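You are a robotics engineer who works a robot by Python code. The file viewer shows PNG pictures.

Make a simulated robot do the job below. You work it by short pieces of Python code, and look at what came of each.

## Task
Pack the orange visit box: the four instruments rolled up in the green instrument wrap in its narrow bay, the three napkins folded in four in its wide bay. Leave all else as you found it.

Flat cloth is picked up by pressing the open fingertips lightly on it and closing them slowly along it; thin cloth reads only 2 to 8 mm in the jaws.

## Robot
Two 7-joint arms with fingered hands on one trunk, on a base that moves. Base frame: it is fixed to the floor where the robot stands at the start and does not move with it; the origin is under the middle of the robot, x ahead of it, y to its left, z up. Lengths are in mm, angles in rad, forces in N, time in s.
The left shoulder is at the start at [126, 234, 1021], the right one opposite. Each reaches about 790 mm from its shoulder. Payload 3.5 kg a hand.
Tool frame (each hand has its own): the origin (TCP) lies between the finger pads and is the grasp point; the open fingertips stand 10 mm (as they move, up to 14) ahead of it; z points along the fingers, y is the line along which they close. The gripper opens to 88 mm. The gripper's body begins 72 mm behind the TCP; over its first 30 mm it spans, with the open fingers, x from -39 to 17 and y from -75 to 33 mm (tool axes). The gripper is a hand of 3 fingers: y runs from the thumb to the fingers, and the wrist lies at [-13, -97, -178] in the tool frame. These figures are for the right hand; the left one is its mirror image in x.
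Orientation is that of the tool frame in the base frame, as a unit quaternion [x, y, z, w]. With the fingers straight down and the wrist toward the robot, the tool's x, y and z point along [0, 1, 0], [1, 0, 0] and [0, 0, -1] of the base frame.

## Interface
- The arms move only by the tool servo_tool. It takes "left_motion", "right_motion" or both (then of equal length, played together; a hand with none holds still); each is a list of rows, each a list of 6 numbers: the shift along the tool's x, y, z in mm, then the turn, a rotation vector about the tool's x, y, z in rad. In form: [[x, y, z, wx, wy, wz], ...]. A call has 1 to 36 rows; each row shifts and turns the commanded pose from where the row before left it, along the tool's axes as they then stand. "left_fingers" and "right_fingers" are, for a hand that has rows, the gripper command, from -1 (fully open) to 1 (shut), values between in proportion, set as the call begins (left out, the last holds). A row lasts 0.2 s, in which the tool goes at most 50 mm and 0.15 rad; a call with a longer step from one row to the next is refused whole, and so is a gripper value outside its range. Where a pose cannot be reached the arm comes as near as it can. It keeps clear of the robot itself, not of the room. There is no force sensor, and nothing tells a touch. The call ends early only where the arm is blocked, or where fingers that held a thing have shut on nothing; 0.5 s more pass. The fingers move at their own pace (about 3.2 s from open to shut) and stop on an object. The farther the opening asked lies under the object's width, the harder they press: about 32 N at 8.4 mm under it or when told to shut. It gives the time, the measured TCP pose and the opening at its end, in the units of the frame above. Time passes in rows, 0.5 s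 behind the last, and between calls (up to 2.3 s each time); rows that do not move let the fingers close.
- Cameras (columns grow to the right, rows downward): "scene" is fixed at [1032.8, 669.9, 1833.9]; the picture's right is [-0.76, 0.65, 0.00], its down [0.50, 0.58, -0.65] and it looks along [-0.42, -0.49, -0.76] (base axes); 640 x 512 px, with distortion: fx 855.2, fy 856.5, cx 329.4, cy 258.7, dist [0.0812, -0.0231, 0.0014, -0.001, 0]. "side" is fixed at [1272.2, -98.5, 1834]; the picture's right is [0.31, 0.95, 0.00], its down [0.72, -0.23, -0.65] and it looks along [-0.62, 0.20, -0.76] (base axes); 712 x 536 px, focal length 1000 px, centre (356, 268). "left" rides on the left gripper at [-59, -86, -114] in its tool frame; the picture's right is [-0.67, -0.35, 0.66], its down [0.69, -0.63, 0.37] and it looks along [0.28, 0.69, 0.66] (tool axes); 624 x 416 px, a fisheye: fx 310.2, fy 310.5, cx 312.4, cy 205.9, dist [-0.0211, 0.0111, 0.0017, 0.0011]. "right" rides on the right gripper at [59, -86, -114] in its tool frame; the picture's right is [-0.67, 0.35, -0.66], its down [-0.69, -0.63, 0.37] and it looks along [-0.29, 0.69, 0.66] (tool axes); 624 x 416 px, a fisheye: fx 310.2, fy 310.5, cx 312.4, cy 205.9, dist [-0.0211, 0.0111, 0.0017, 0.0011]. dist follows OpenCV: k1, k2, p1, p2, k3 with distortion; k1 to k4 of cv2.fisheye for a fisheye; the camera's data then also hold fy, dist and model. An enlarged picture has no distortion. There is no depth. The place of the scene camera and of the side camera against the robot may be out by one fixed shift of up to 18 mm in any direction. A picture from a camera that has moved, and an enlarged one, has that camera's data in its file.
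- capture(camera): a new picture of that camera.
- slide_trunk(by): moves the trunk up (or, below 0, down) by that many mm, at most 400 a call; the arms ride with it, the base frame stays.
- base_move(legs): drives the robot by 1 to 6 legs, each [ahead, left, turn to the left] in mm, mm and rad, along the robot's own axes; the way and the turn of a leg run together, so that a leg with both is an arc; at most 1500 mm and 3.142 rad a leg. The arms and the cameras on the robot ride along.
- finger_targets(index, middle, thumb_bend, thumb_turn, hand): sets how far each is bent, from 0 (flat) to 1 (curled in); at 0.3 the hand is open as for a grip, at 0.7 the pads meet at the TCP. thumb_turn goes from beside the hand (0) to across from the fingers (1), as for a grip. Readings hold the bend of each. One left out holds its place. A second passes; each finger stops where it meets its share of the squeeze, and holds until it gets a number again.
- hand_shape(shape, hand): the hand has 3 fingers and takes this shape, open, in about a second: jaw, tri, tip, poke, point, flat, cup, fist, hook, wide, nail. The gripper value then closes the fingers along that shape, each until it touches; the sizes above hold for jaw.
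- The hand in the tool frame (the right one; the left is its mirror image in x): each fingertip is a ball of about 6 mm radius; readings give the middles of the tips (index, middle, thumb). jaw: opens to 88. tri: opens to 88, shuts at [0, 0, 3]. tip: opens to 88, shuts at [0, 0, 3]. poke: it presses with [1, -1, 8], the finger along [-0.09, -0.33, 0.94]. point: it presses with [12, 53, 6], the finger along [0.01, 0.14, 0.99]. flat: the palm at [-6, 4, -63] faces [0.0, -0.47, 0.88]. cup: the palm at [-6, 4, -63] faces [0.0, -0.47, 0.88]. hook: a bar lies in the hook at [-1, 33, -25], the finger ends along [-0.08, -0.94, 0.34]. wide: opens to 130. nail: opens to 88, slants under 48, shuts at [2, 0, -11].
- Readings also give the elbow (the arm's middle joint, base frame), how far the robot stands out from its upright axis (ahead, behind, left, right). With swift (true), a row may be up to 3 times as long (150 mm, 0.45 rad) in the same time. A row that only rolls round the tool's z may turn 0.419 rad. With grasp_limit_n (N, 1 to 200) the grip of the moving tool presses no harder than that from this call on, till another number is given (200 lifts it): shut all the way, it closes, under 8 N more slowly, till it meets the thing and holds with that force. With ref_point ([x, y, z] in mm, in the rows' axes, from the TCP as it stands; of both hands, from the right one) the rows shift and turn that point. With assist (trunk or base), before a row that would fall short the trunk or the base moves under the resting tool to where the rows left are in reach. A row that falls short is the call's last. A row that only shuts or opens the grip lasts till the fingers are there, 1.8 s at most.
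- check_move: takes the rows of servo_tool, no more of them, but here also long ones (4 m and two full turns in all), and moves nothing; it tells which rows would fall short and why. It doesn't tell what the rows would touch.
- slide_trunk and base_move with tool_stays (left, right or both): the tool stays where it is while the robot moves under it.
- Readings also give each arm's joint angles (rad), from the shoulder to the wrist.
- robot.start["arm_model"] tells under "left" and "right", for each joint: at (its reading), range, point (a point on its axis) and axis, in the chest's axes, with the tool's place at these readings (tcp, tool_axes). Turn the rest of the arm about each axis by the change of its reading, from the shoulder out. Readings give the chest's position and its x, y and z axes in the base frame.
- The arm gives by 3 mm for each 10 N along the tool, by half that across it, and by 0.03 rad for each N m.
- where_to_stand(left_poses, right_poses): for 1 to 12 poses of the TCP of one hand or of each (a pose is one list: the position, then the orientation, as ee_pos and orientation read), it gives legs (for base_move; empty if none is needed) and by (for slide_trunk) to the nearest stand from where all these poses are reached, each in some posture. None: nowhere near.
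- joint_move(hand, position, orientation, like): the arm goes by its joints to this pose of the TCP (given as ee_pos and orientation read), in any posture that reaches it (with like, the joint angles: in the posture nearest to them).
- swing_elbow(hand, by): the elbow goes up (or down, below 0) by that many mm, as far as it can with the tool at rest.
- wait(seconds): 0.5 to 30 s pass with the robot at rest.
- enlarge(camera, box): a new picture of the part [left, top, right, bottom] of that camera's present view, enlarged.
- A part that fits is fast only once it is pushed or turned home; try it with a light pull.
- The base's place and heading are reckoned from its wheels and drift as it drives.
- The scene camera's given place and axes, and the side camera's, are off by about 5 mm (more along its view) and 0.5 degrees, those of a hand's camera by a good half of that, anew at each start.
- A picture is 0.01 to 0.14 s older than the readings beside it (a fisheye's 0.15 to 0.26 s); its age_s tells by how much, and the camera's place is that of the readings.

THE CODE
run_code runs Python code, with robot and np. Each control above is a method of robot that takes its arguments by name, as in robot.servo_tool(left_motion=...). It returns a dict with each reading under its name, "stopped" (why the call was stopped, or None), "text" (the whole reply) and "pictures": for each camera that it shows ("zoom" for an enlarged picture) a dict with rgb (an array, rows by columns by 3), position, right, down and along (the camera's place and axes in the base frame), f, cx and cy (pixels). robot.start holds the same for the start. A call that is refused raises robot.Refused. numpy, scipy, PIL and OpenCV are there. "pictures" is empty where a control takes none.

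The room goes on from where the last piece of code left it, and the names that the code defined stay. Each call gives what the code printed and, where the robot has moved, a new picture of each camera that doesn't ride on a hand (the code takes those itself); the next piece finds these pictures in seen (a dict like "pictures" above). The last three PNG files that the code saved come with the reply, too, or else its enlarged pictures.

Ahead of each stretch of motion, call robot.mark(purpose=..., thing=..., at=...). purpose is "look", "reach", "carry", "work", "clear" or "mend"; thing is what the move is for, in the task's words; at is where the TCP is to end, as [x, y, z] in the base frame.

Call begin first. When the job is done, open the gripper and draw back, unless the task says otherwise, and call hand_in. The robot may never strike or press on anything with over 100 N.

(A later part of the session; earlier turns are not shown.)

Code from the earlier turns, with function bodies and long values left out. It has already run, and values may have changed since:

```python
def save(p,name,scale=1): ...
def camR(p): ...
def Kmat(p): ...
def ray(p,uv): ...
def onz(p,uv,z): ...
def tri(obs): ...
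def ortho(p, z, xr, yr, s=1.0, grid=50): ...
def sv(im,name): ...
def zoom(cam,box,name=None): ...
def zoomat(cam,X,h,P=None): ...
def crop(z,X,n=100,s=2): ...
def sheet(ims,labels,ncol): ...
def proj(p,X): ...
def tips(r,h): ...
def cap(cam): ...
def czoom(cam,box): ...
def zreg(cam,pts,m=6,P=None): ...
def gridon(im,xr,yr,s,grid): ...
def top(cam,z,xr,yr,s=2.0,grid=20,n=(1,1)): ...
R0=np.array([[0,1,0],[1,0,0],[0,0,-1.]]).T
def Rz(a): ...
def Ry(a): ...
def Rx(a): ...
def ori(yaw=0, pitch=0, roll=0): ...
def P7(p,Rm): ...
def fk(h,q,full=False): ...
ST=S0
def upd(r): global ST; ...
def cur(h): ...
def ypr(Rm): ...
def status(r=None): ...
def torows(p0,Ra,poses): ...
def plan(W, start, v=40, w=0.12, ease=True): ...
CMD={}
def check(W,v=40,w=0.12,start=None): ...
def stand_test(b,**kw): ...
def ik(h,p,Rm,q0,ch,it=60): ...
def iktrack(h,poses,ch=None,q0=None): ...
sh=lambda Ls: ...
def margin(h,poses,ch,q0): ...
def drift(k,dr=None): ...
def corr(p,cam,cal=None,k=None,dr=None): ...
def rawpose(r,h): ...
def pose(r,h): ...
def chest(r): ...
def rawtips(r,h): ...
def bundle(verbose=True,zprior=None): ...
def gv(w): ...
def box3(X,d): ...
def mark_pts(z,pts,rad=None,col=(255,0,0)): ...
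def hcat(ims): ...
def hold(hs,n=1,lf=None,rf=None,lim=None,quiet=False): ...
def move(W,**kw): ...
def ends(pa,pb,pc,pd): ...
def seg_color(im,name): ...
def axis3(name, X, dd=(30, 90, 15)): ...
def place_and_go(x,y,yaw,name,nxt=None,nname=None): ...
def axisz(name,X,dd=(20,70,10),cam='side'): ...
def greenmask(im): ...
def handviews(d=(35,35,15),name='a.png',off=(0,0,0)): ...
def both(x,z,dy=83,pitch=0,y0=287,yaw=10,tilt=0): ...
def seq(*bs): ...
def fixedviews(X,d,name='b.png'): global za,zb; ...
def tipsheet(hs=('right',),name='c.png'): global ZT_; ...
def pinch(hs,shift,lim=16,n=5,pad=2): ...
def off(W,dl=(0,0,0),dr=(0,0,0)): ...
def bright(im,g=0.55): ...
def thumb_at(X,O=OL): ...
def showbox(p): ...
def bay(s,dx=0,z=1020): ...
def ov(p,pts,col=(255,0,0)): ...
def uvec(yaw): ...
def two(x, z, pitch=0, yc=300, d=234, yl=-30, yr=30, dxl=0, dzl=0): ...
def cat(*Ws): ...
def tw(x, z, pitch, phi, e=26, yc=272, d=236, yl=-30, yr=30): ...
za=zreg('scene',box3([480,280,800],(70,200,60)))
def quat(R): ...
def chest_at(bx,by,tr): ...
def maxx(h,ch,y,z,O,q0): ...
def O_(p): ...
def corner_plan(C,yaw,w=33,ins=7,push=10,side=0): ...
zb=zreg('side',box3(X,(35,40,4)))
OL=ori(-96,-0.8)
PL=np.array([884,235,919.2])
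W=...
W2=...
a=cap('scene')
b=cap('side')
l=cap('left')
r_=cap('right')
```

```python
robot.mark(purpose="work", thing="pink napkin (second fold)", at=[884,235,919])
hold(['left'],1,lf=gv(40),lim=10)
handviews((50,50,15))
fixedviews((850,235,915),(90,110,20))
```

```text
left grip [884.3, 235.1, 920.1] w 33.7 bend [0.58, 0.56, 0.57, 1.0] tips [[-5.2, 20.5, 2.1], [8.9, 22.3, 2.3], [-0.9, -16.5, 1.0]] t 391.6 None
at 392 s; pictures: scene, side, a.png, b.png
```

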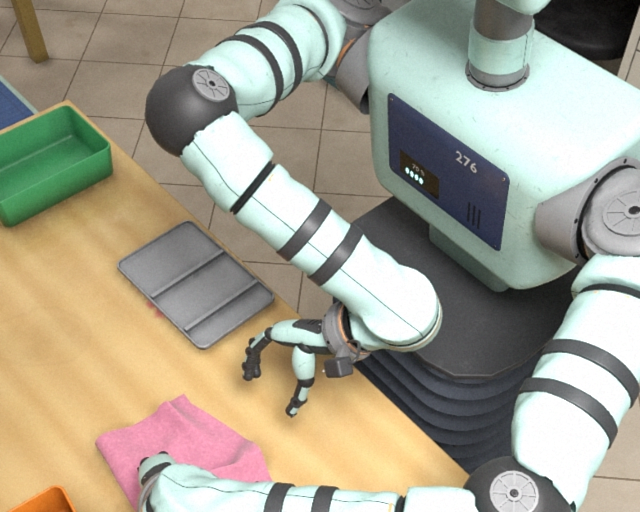

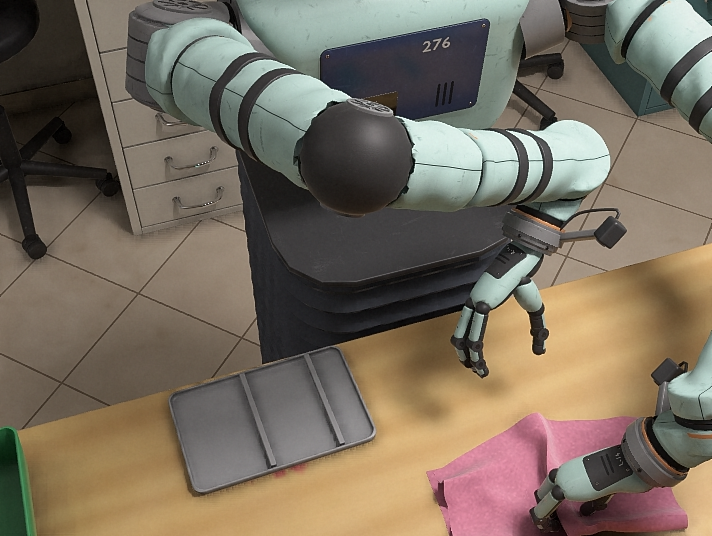

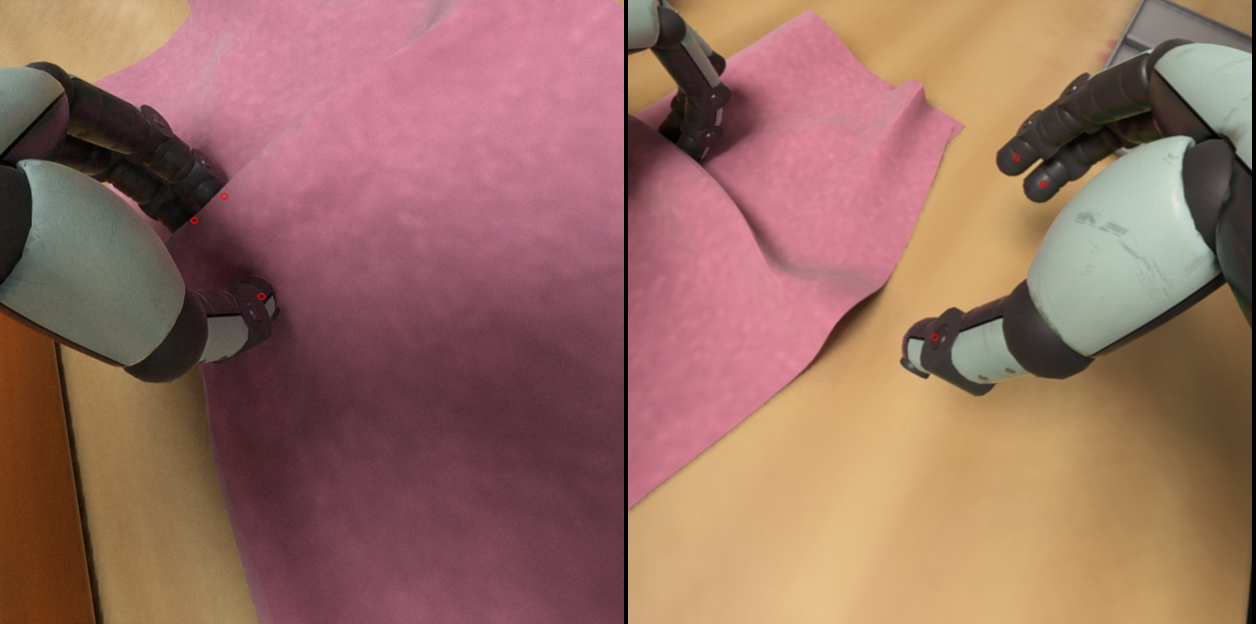

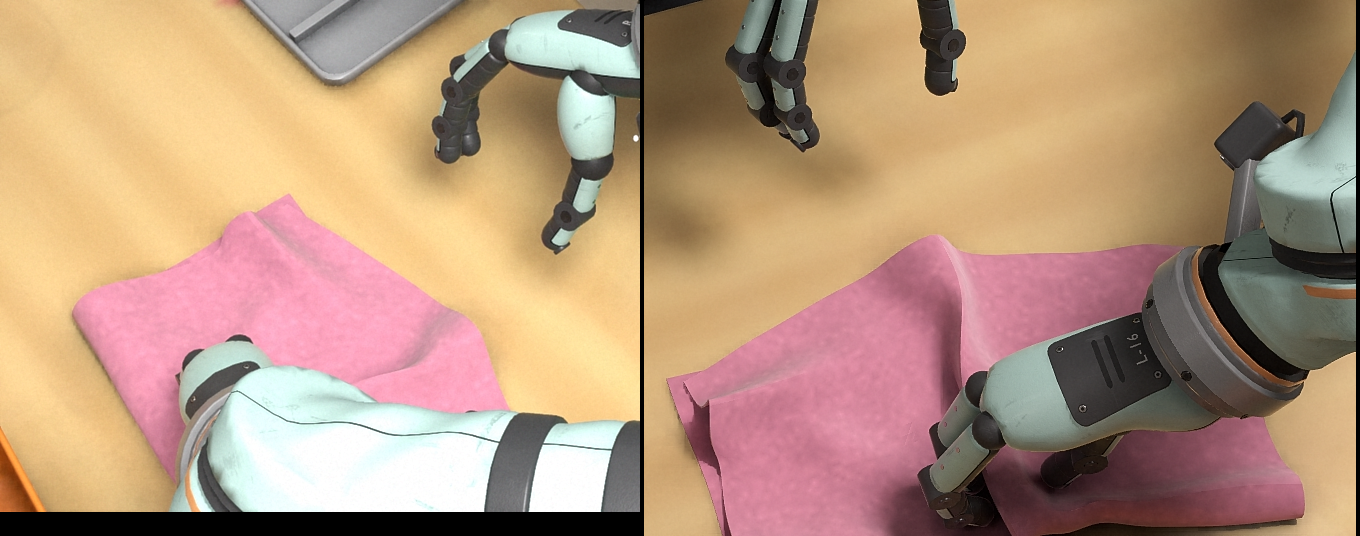

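```python
hold(['left'],1,lf=1,lim=8)
handviews((70,70,15))
fixedviews((850,235,915),(90,110,20))
```

```text
left grip [884.2, 234.8, 920.0] w 21.4 bend [0.64, 0.63, 0.63, 1.0] tips [[-5.3, 14.4, 2.5], [9.9, 15.0, 2.5], [-1.4, -9.9, 0.4]] t 392.5 None
at 393 s; pictures: scene, side, a.png, b.png
```

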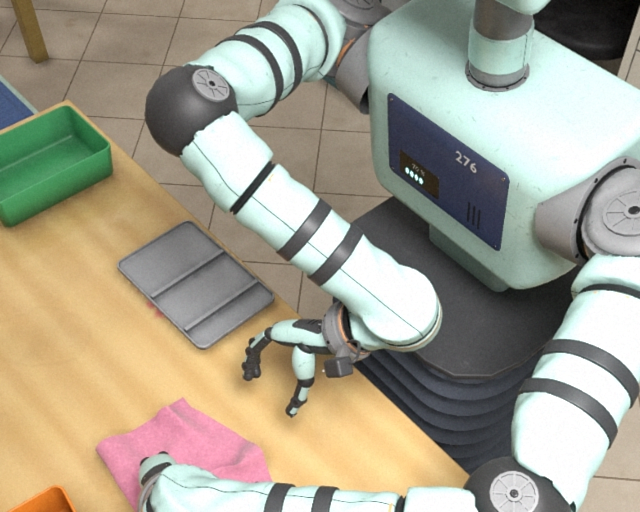

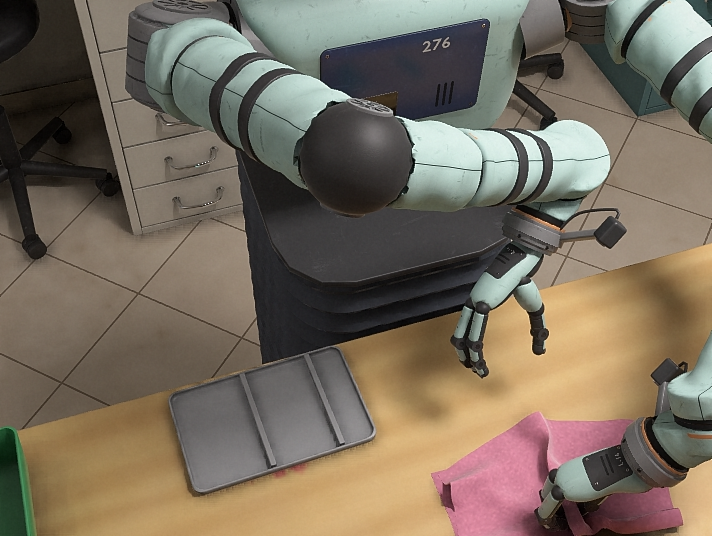

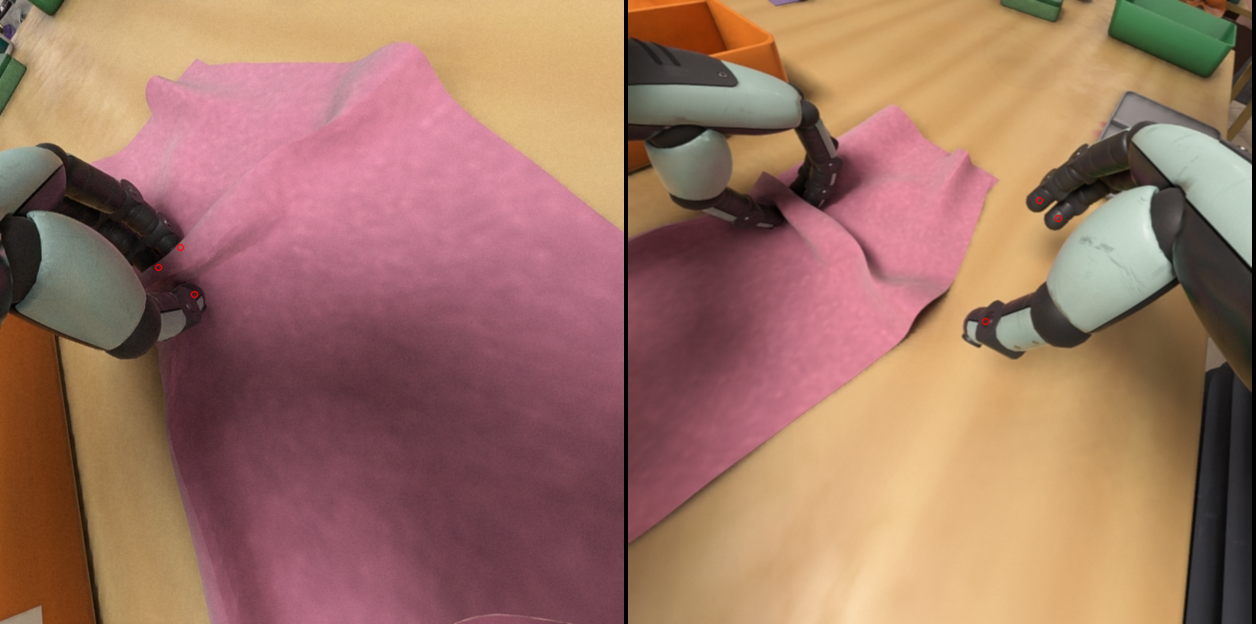

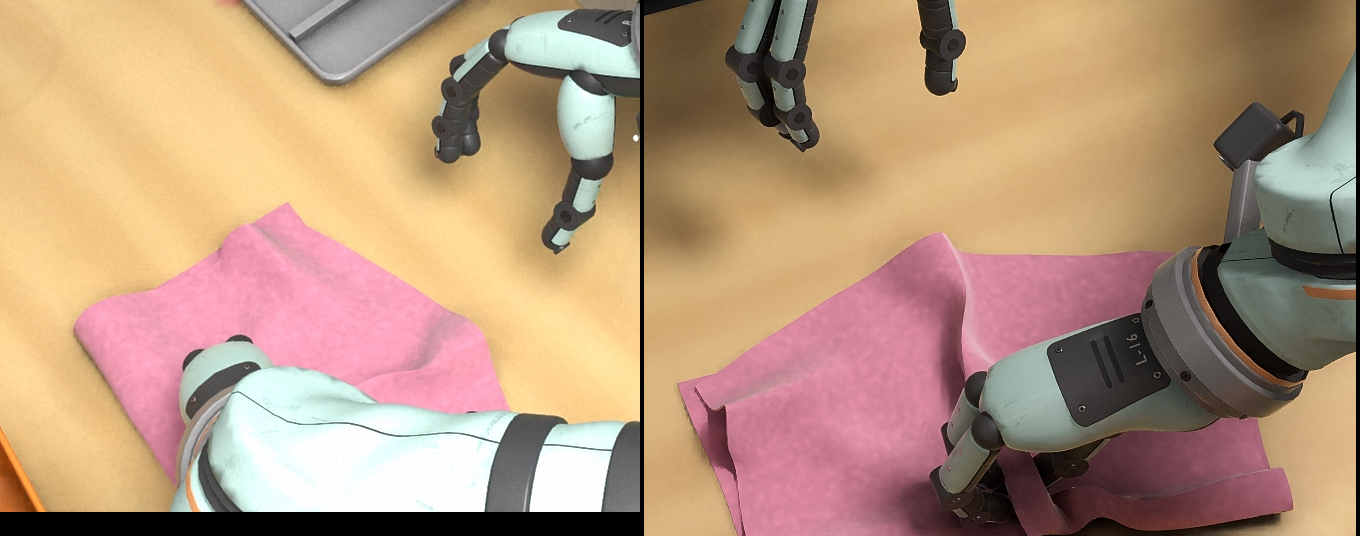

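```python
p,A=CMD['left']
move(dict(left=[(p+[0,0,1.3],A)]),usecmd=True,pad=4,lf=1,lim=10)
print(np.array(ST['left_fingertips']))
handviews((50,50,15))
fixedviews((850,235,915),(90,110,20))
```

```text
left 5 rows -> [883.8, 235.4, 920.0] [-96.2, -1.0, -0.2] err [-0.2, 0.4, -0.5] w 11.2 bend [0.7, 0.68, 0.66, 1.0] elb [698.0, 532.0, 1146.0]
["left joints allow a turn about the tool's z of: [0.873, -0.698]"]
[[-4.3  8.1  2.3]
 [ 8.7  8.9  1.9]
 [-1.4 -5.1 -0.2]]
at 394 s; pictures: scene, side, a.png, b.png
```

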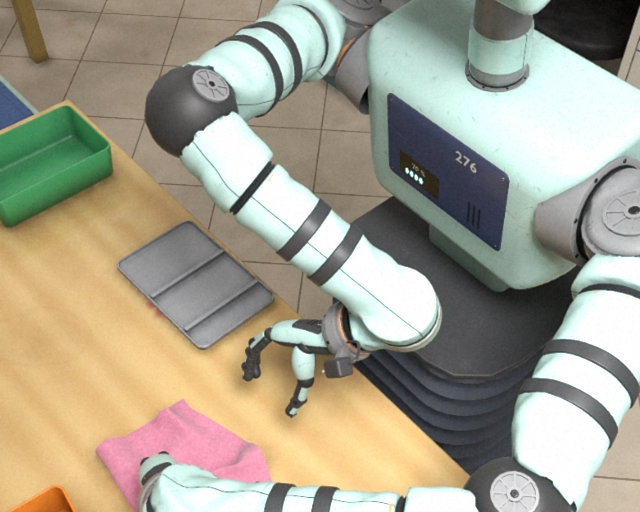

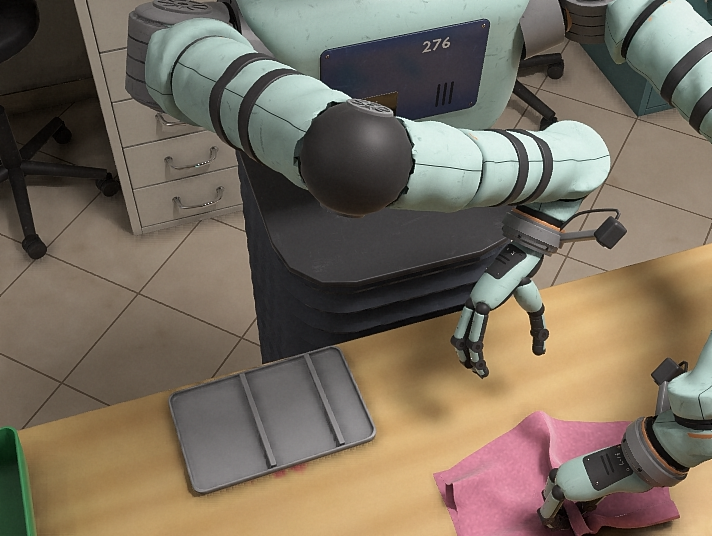

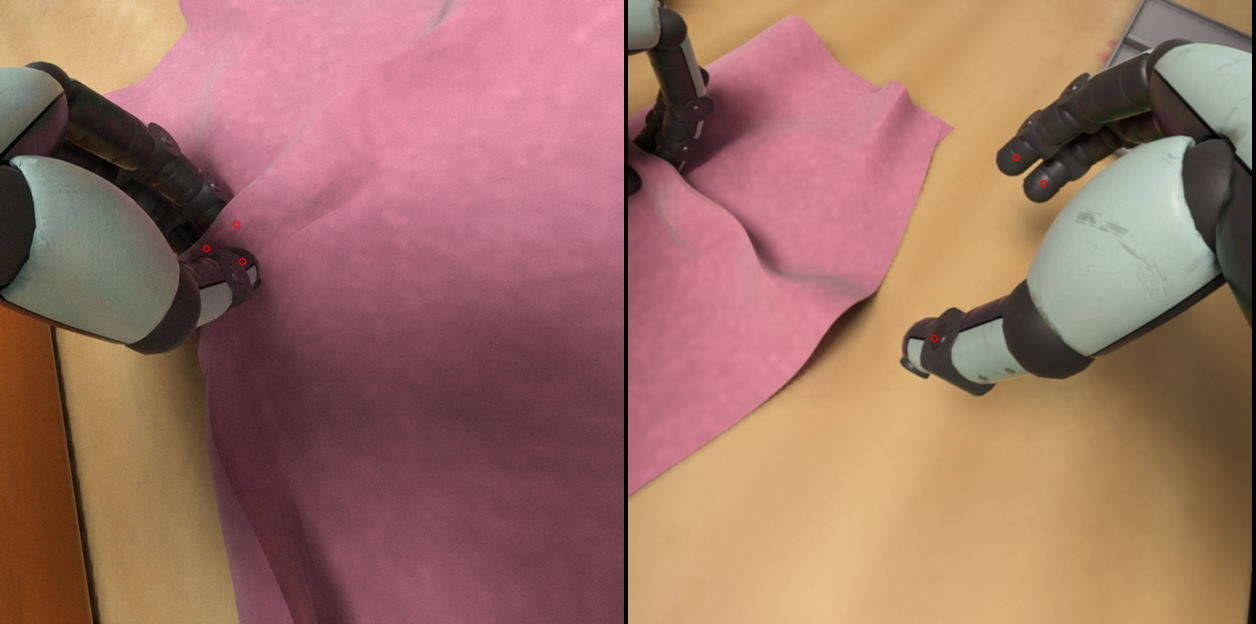

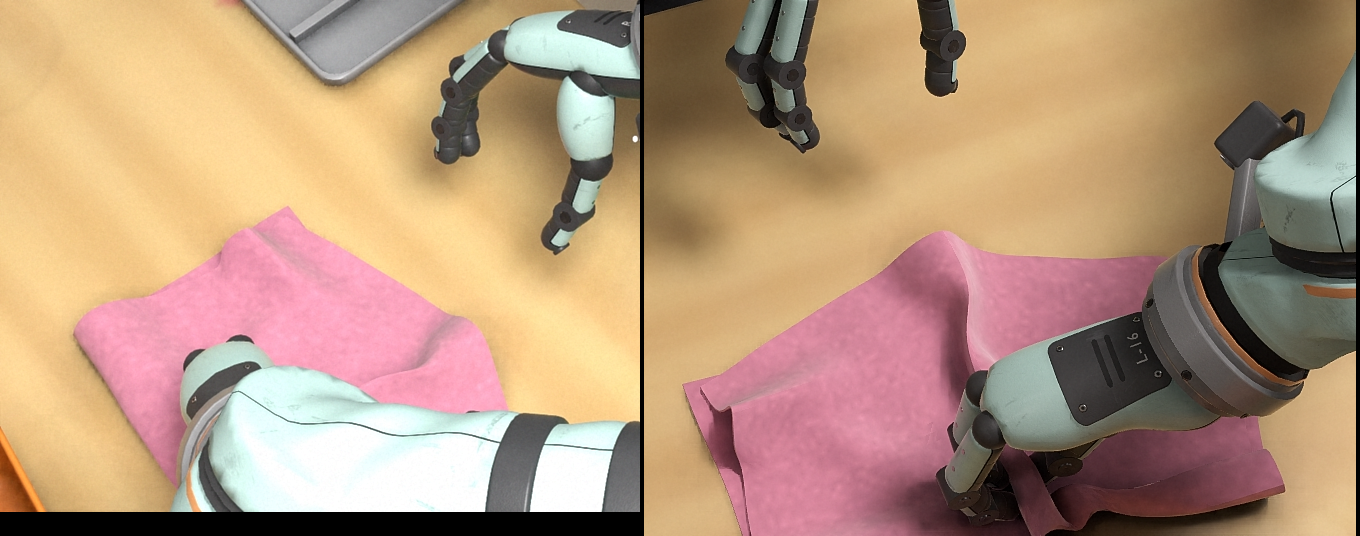

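```python
robot.mark(purpose="work", thing="pink napkin (second fold)", at=[886,235,965])
move(dict(left=[(np.array([884,235,932.]),ori(-96,-0.5,-2)),(np.array([886,235,965.]),ori(-98,0,-12))]),usecmd=True,v=20,pad=1)
handviews((80,80,40),off=(0,0,-20))
fixedviews((850,235,930),(90,110,30))
```

```text
left 5 rows -> [886.3, 234.6, 963.3] [-98.0, -0.1, -11.8] err [0.3, -0.4, -1.7] w 5.4 bend [0.7, 0.7, 0.68, 1.0] elb [710.0, 494.0, 1162.0]
["left joints allow a turn about the tool's z of: [0.349, -3.142]"]
at 396 s; pictures: scene, side, a.png, b.png
```

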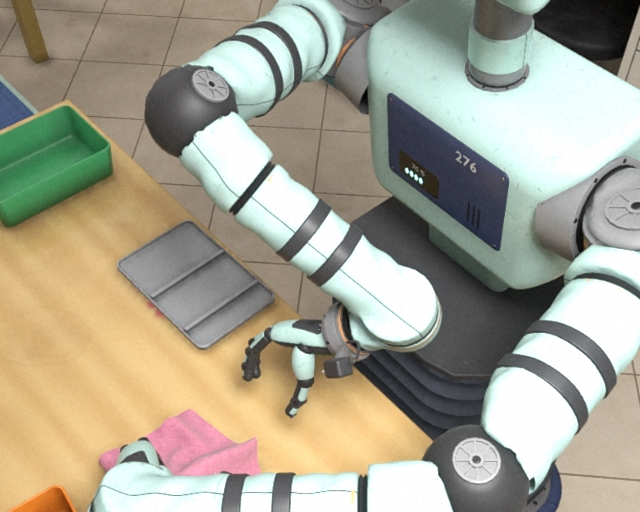

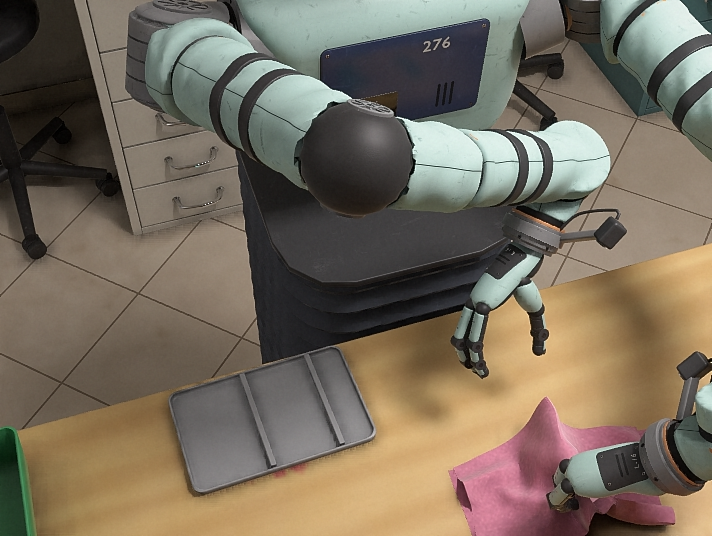

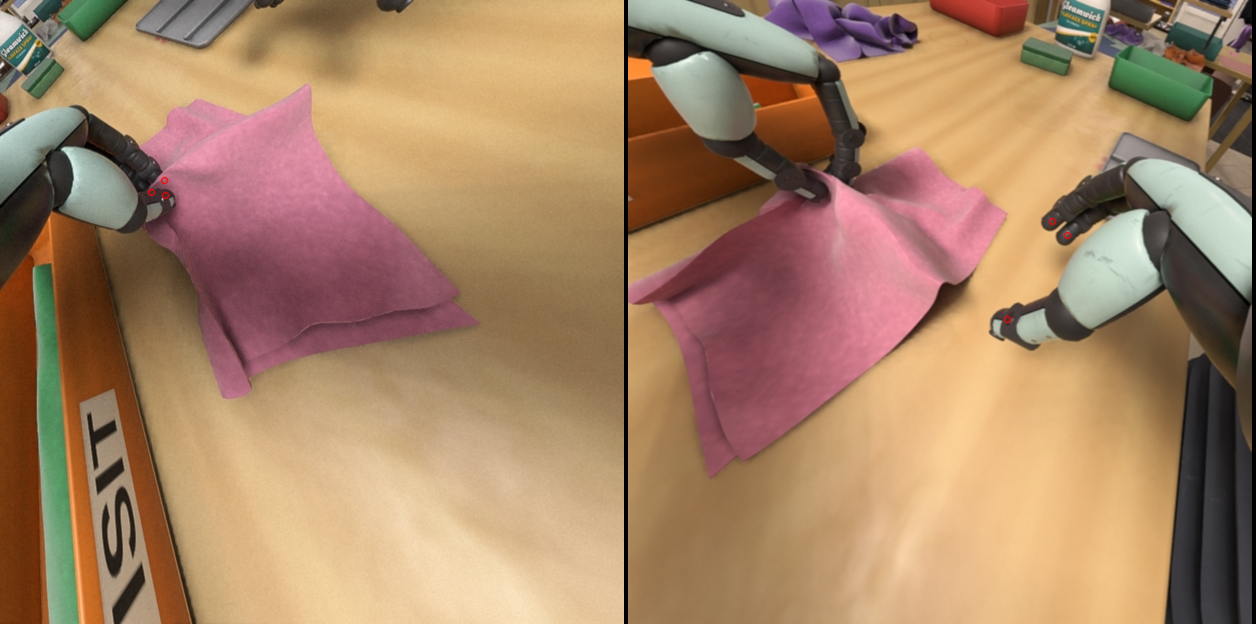

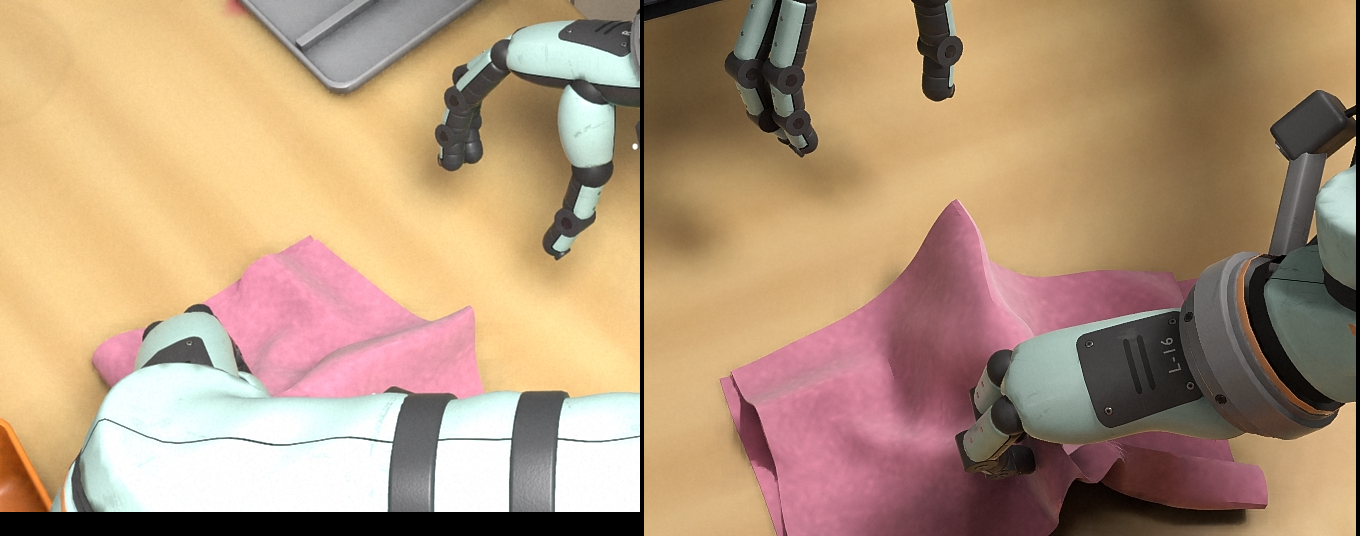

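```python
X=(785,242,928)
zr=zreg('right',box3(X,(35,45,25))); zl=zreg('left',box3(X,(35,45,25)))
fixedviews(X,(35,45,25))
sv(hcat([zl['rgb'],zr['rgb']]),'a.png')
X=(900,240,940)
zr2=zreg('right',box3(X,(45,55,35))); zs2=zreg('side',box3(X,(45,55,35)))
sv(hcat([zs2['rgb'],zr2['rgb']]),'c.png')
```

```text
at 396 s; pictures: b.png, a.png, c.png
```

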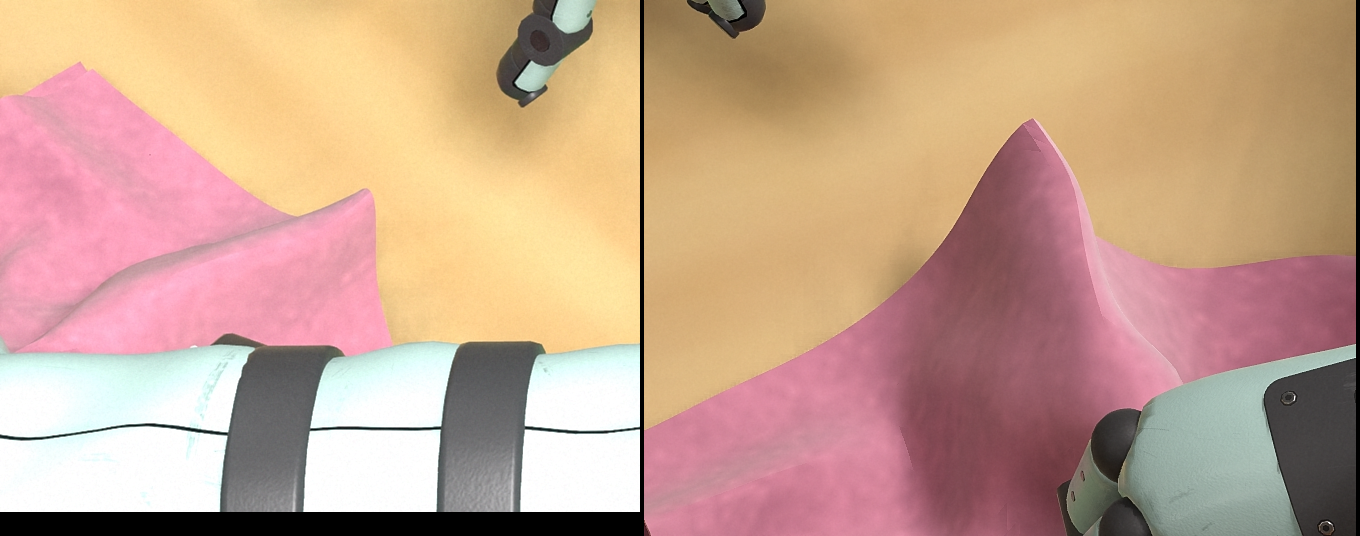

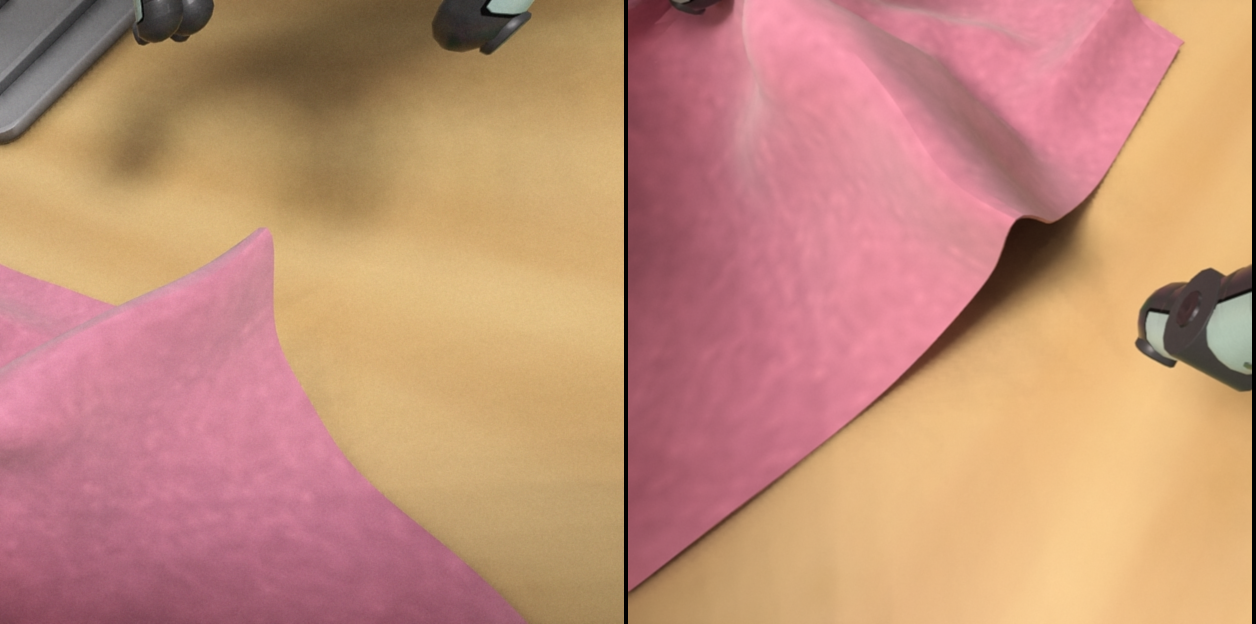

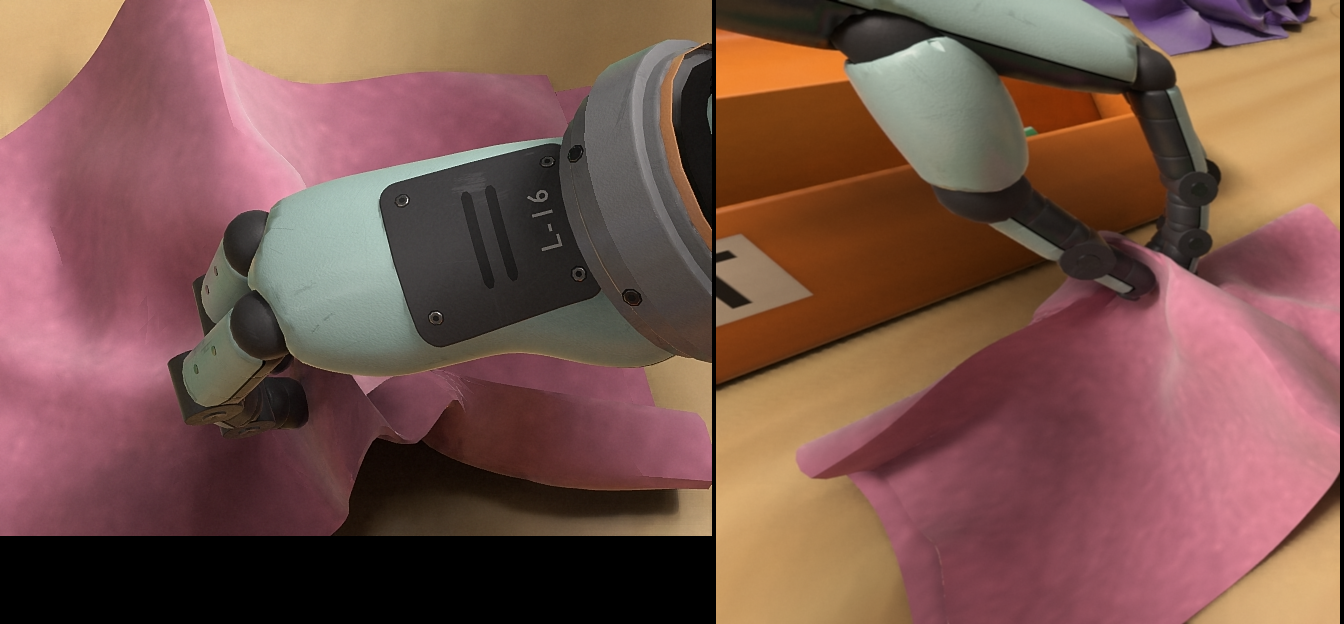

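```python
print(tri([(za,(367,189)),(zb,(1032-644,120)),(zl,(265,228)),(zr,(1022-628,216))]))
print(tri([(za,(367,189)),(zb,(1032-644,120))]))
print(tri([(zl,(265,228)),(zr,(1022-628,216))]))
# ridge crest further in
for z in (935,940,945,950): print(z, onz(zb,(1100-644,310),z).round(0), onz(za,(130,268),z).round(0), onz(zr,(940-628,150),z).round(0))
# base of the tent
print(onz(zr,(1085-628,200),912), onz(zr,(960-628,320),912))
im=top('side',912,(750,950),(110,380),3.0,20)
sv(im,'t.png')
```

```text
(array([775.95, 250.62, 967.32]), [2.0, 1.8, 2.9, 1.5])
(array([774.24, 250.4 , 968.15]), [0.1, 0.1])
(array([777.96, 250.29, 965.13]), [0.5, 0.5])
935 [[806. 257. 935.]] [[826. 213. 935.]] [[820. 235. 935.]]
940 [[809. 255. 940.]] [[827. 215. 940.]] [[817. 238. 940.]]
945 [[811. 253. 945.]] [[828. 218. 945.]] [[815. 240. 945.]]
950 [[814. 251. 950.]] [[829. 220. 950.]] [[812. 242. 950.]]
[[786.73 215.84 912.  ]] [[791.19 262.05 912.  ]]
at 396 s; pictures: t.png
```

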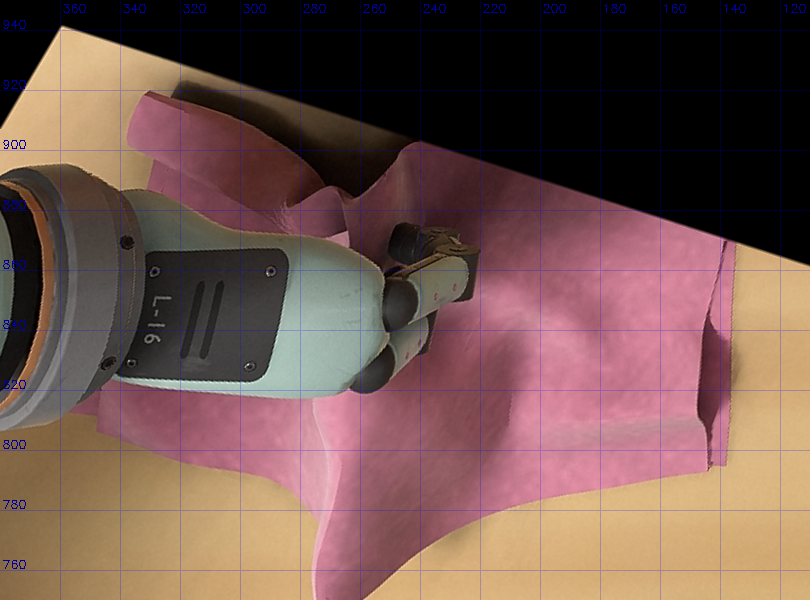

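```python
OR=ori(-95,0,30)
W=dict(right=[(np.array([765,249,982.]),ori(-92,0,30)),(np.array([785,249,965.]),OR),(np.array([802,247,949.]),OR)])
move(W,chk=True)
robot.mark(purpose="reach", thing="pink napkin (second fold)", at=[802,247,949])
move(W,v=25)
handviews((50,50,30))
fixedviews((830,240,945),(80,80,30))
```

```text
4 rows; every row is in reach
right fingertips at the last pose, as now bent (base frame): [[802.0, 214.0, 949.0], [790.0, 215.0, 942.0], [803.0, 281.0, 946.0]]
right 5 rows -> [802.6, 246.9, 948.6] [-94.9, 0.0, 29.9] err [0.6, -0.1, -0.4] w 55.1 bend [0.46, 0.46, 0.45, 0.99] elb [685.0, 101.0, 1237.0]
["right joints allow a turn about the tool's z of: [2.967, -0.349]"]
at 398 s; pictures: scene, side, a.png, b.png
```

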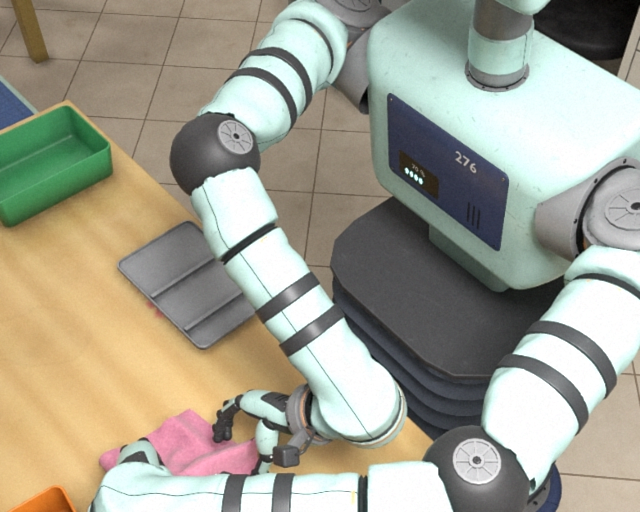

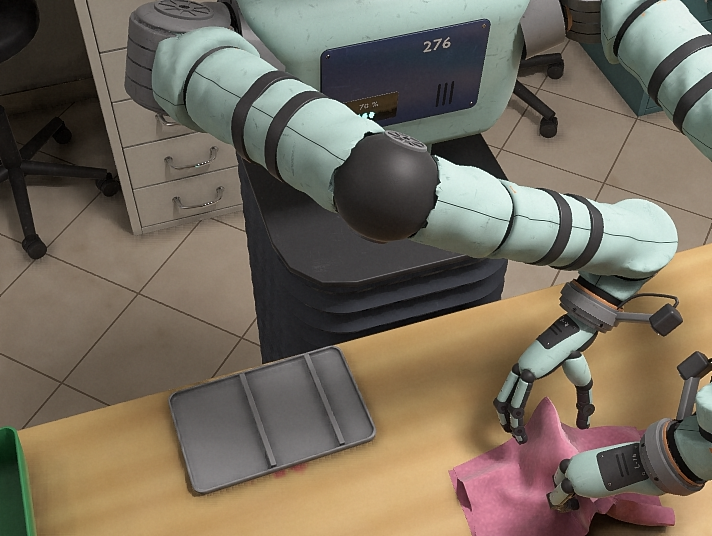

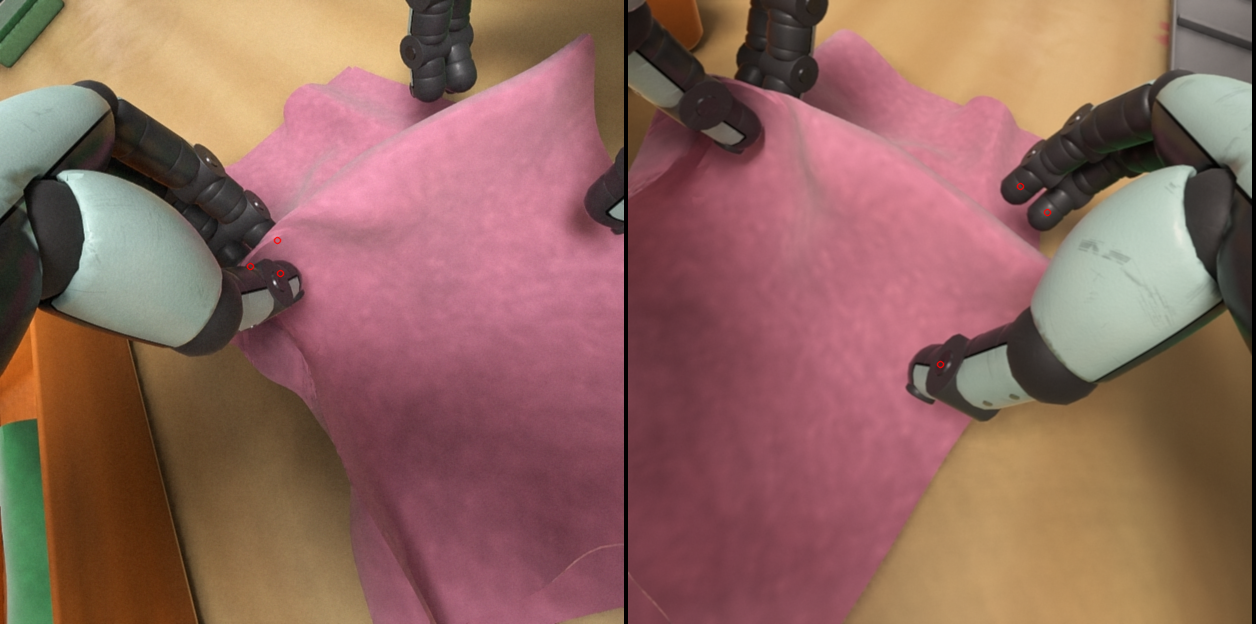

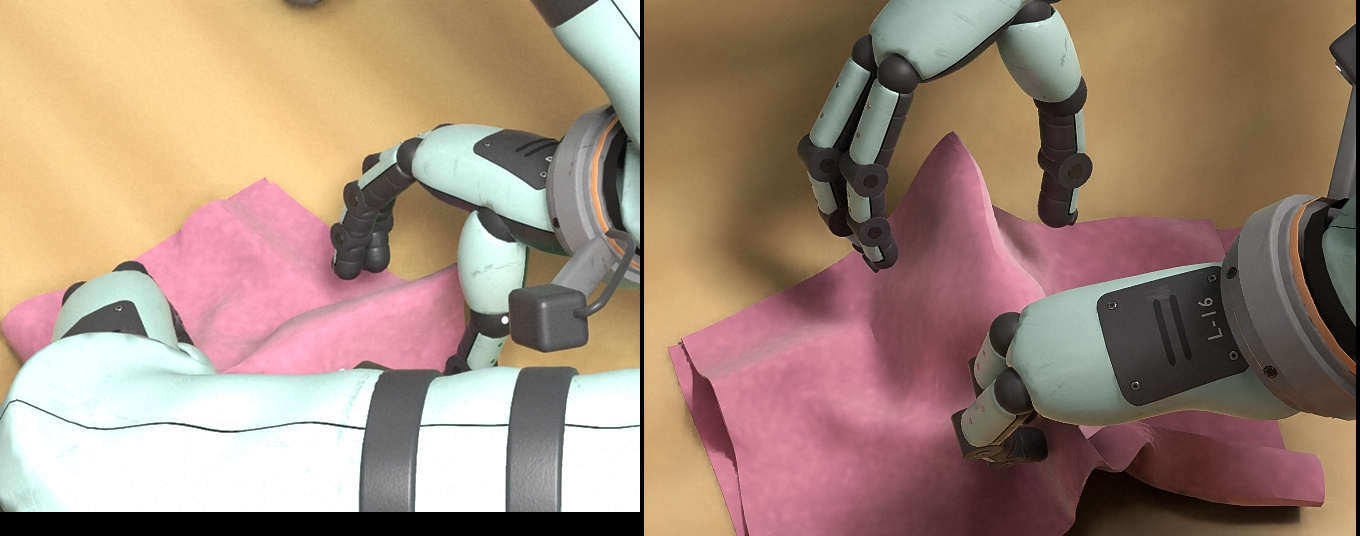

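```python
hold(['right'],1,rf=1,lim=10)
if ST['right_width']>9: hold(['right'],3)
handviews((50,50,30))
fixedviews((830,240,945),(80,80,30))
```

```text
right grip [802.5, 246.9, 948.9] w 0.0 bend [0.68, 0.71, 0.7, 1.0] tips [[1.5, 3.4, 3.9], [-11.2, 3.3, 3.5], [-1.4, -7.8, 4.2]] t 400.4 None
at 400 s; pictures: scene, side, a.png, b.png
```

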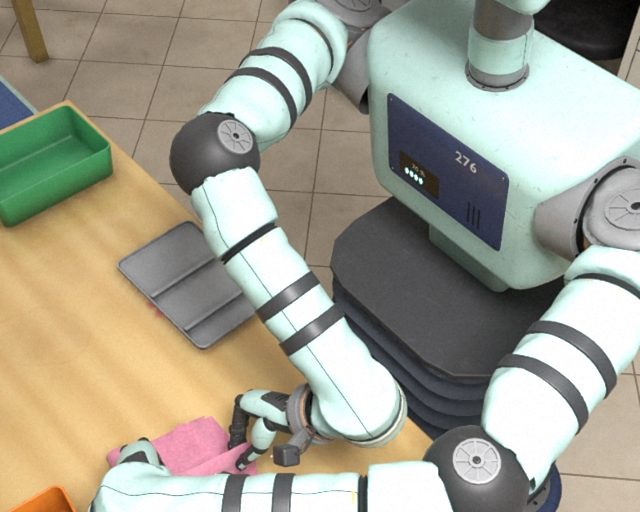

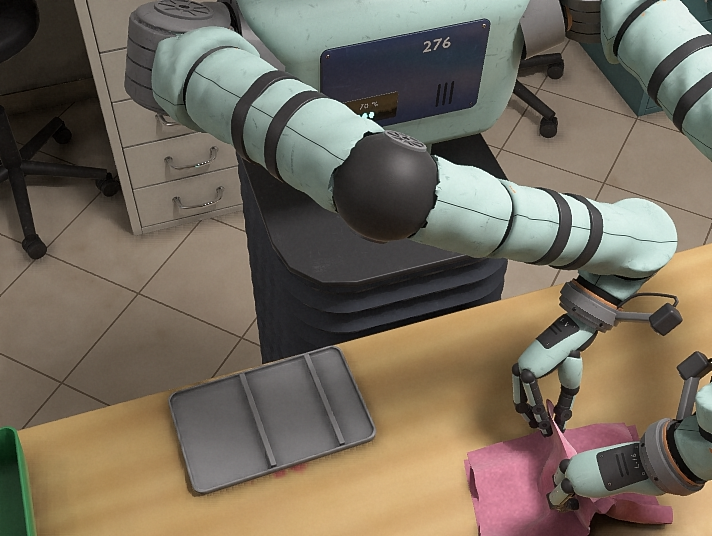

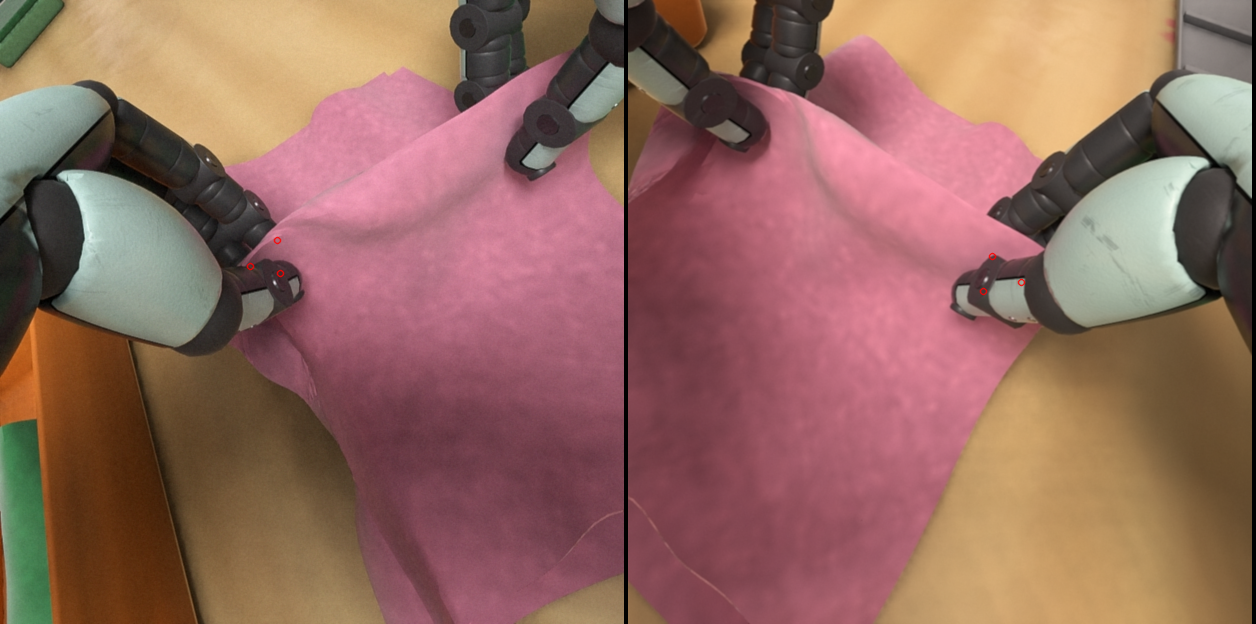

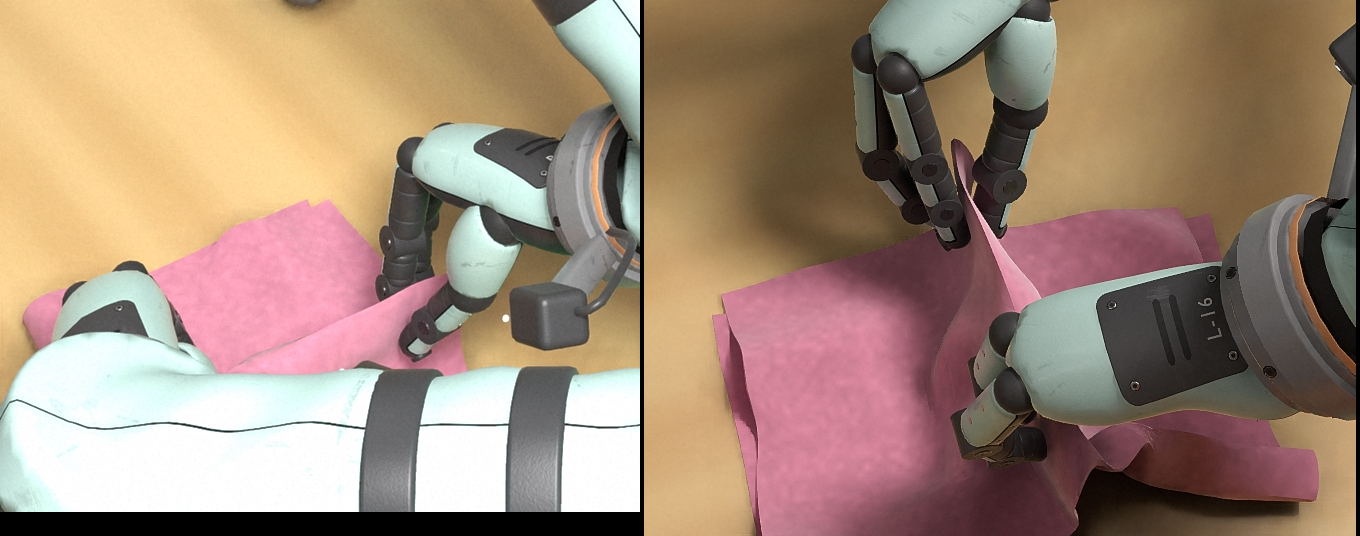

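```python
pl,Al=cur('left'); pr,Ar=cur('right')
dd=pl-pr; print(dd, np.hypot(*dd[:2]), np.degrees(np.arctan2(dd[1],dd[0])))
DD=float(np.hypot(*dd[:2]))+1
def pair(x,y,z,th,pitch=0,phi=0,rl=-20,rr=20,e=14,d=None,yl=0,yr=0):
    # th: yaw of the closing direction; z: mid height; phi: cloth direction from straight down (+ toward closing dir)
    d=DD if d is None else d
    u=uvec(th); n=np.array([-u[1],u[0],0]); f=np.radians(phi)
    c=u*np.sin(f)+np.array([0,0,-np.cos(f)]); M=np.array([x,y,z],float)
    return dict(left=[(M+n*d/2-c*e/2, ori(th,pitch)@R0.T@ori(yl,0,rl))], right=[(M-n*d/2+c*e/2, ori(th,pitch)@R0.T@ori(yr,0,rr))])
W1=cat(pair(844,241,1000,-98,rl=-12,rr=30,yr=3),pair(838,241,1065,-96,rl=-14,rr=28,yr=3))
W2=cat(pair(828,241,1068,-75,rl=-18,rr=24),pair(825,241,1068,-50,rl=-20,rr=20),pair(830,240,1068,-28,pitch=-3),pair(840,238,1068,-5.7,pitch=-6))
move(W1,chk=True)
move(cat(W1,W2),chk=True)
def camgap(W):
    out=[]
    for (p,A),(q,B) in zip(W['left'],W['right']):
        cl=p+A@np.array([-59,-86,-114.]); cr=q+B@np.array([59,-86,-114.]); wl=p+A@np.array([13,-97,-178.]); wr=q+B@np.array([-13,-97,-178.])
        out.append((round(float(np.linalg.norm(cl-cr))),round(float(np.linalg.norm(wl-wr)))))
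    return out
print(camgap(cat(W1,W2)), camgap(dict(left=[(pl,Al)],right=[(pr,Ar)])))
```

```text
[ 83.71 -12.26  14.4 ] 84.59893616352396 -8.331325967295356
4 rows; every row is in reach
left fingertips at the last pose, as now bent (base frame): [[872.0, 231.0, 1071.0], [884.0, 230.0, 1068.0], [876.0, 242.0, 1072.0]]
right fingertips at the last pose, as now bent (base frame): [[794.0, 242.0, 1055.0], [784.0, 244.0, 1049.0], [792.0, 254.0, 1053.0]]
18 rows; every row is in reach
left fingertips at the last pose, as now bent (base frame): [[847.0, 276.0, 1076.0], [849.0, 288.0, 1071.0], [836.0, 281.0, 1075.0]]
right fingertips at the last pose, as now bent (base frame): [[837.0, 198.0, 1058.0], [834.0, 187.0, 1054.0], [825.0, 196.0, 1056.0]]
[(63, 244), (63, 243), (59, 238), (55, 232), (55, 232), (55, 232)] [(62, 242)]
at 400 s; pictures: scene, side
```

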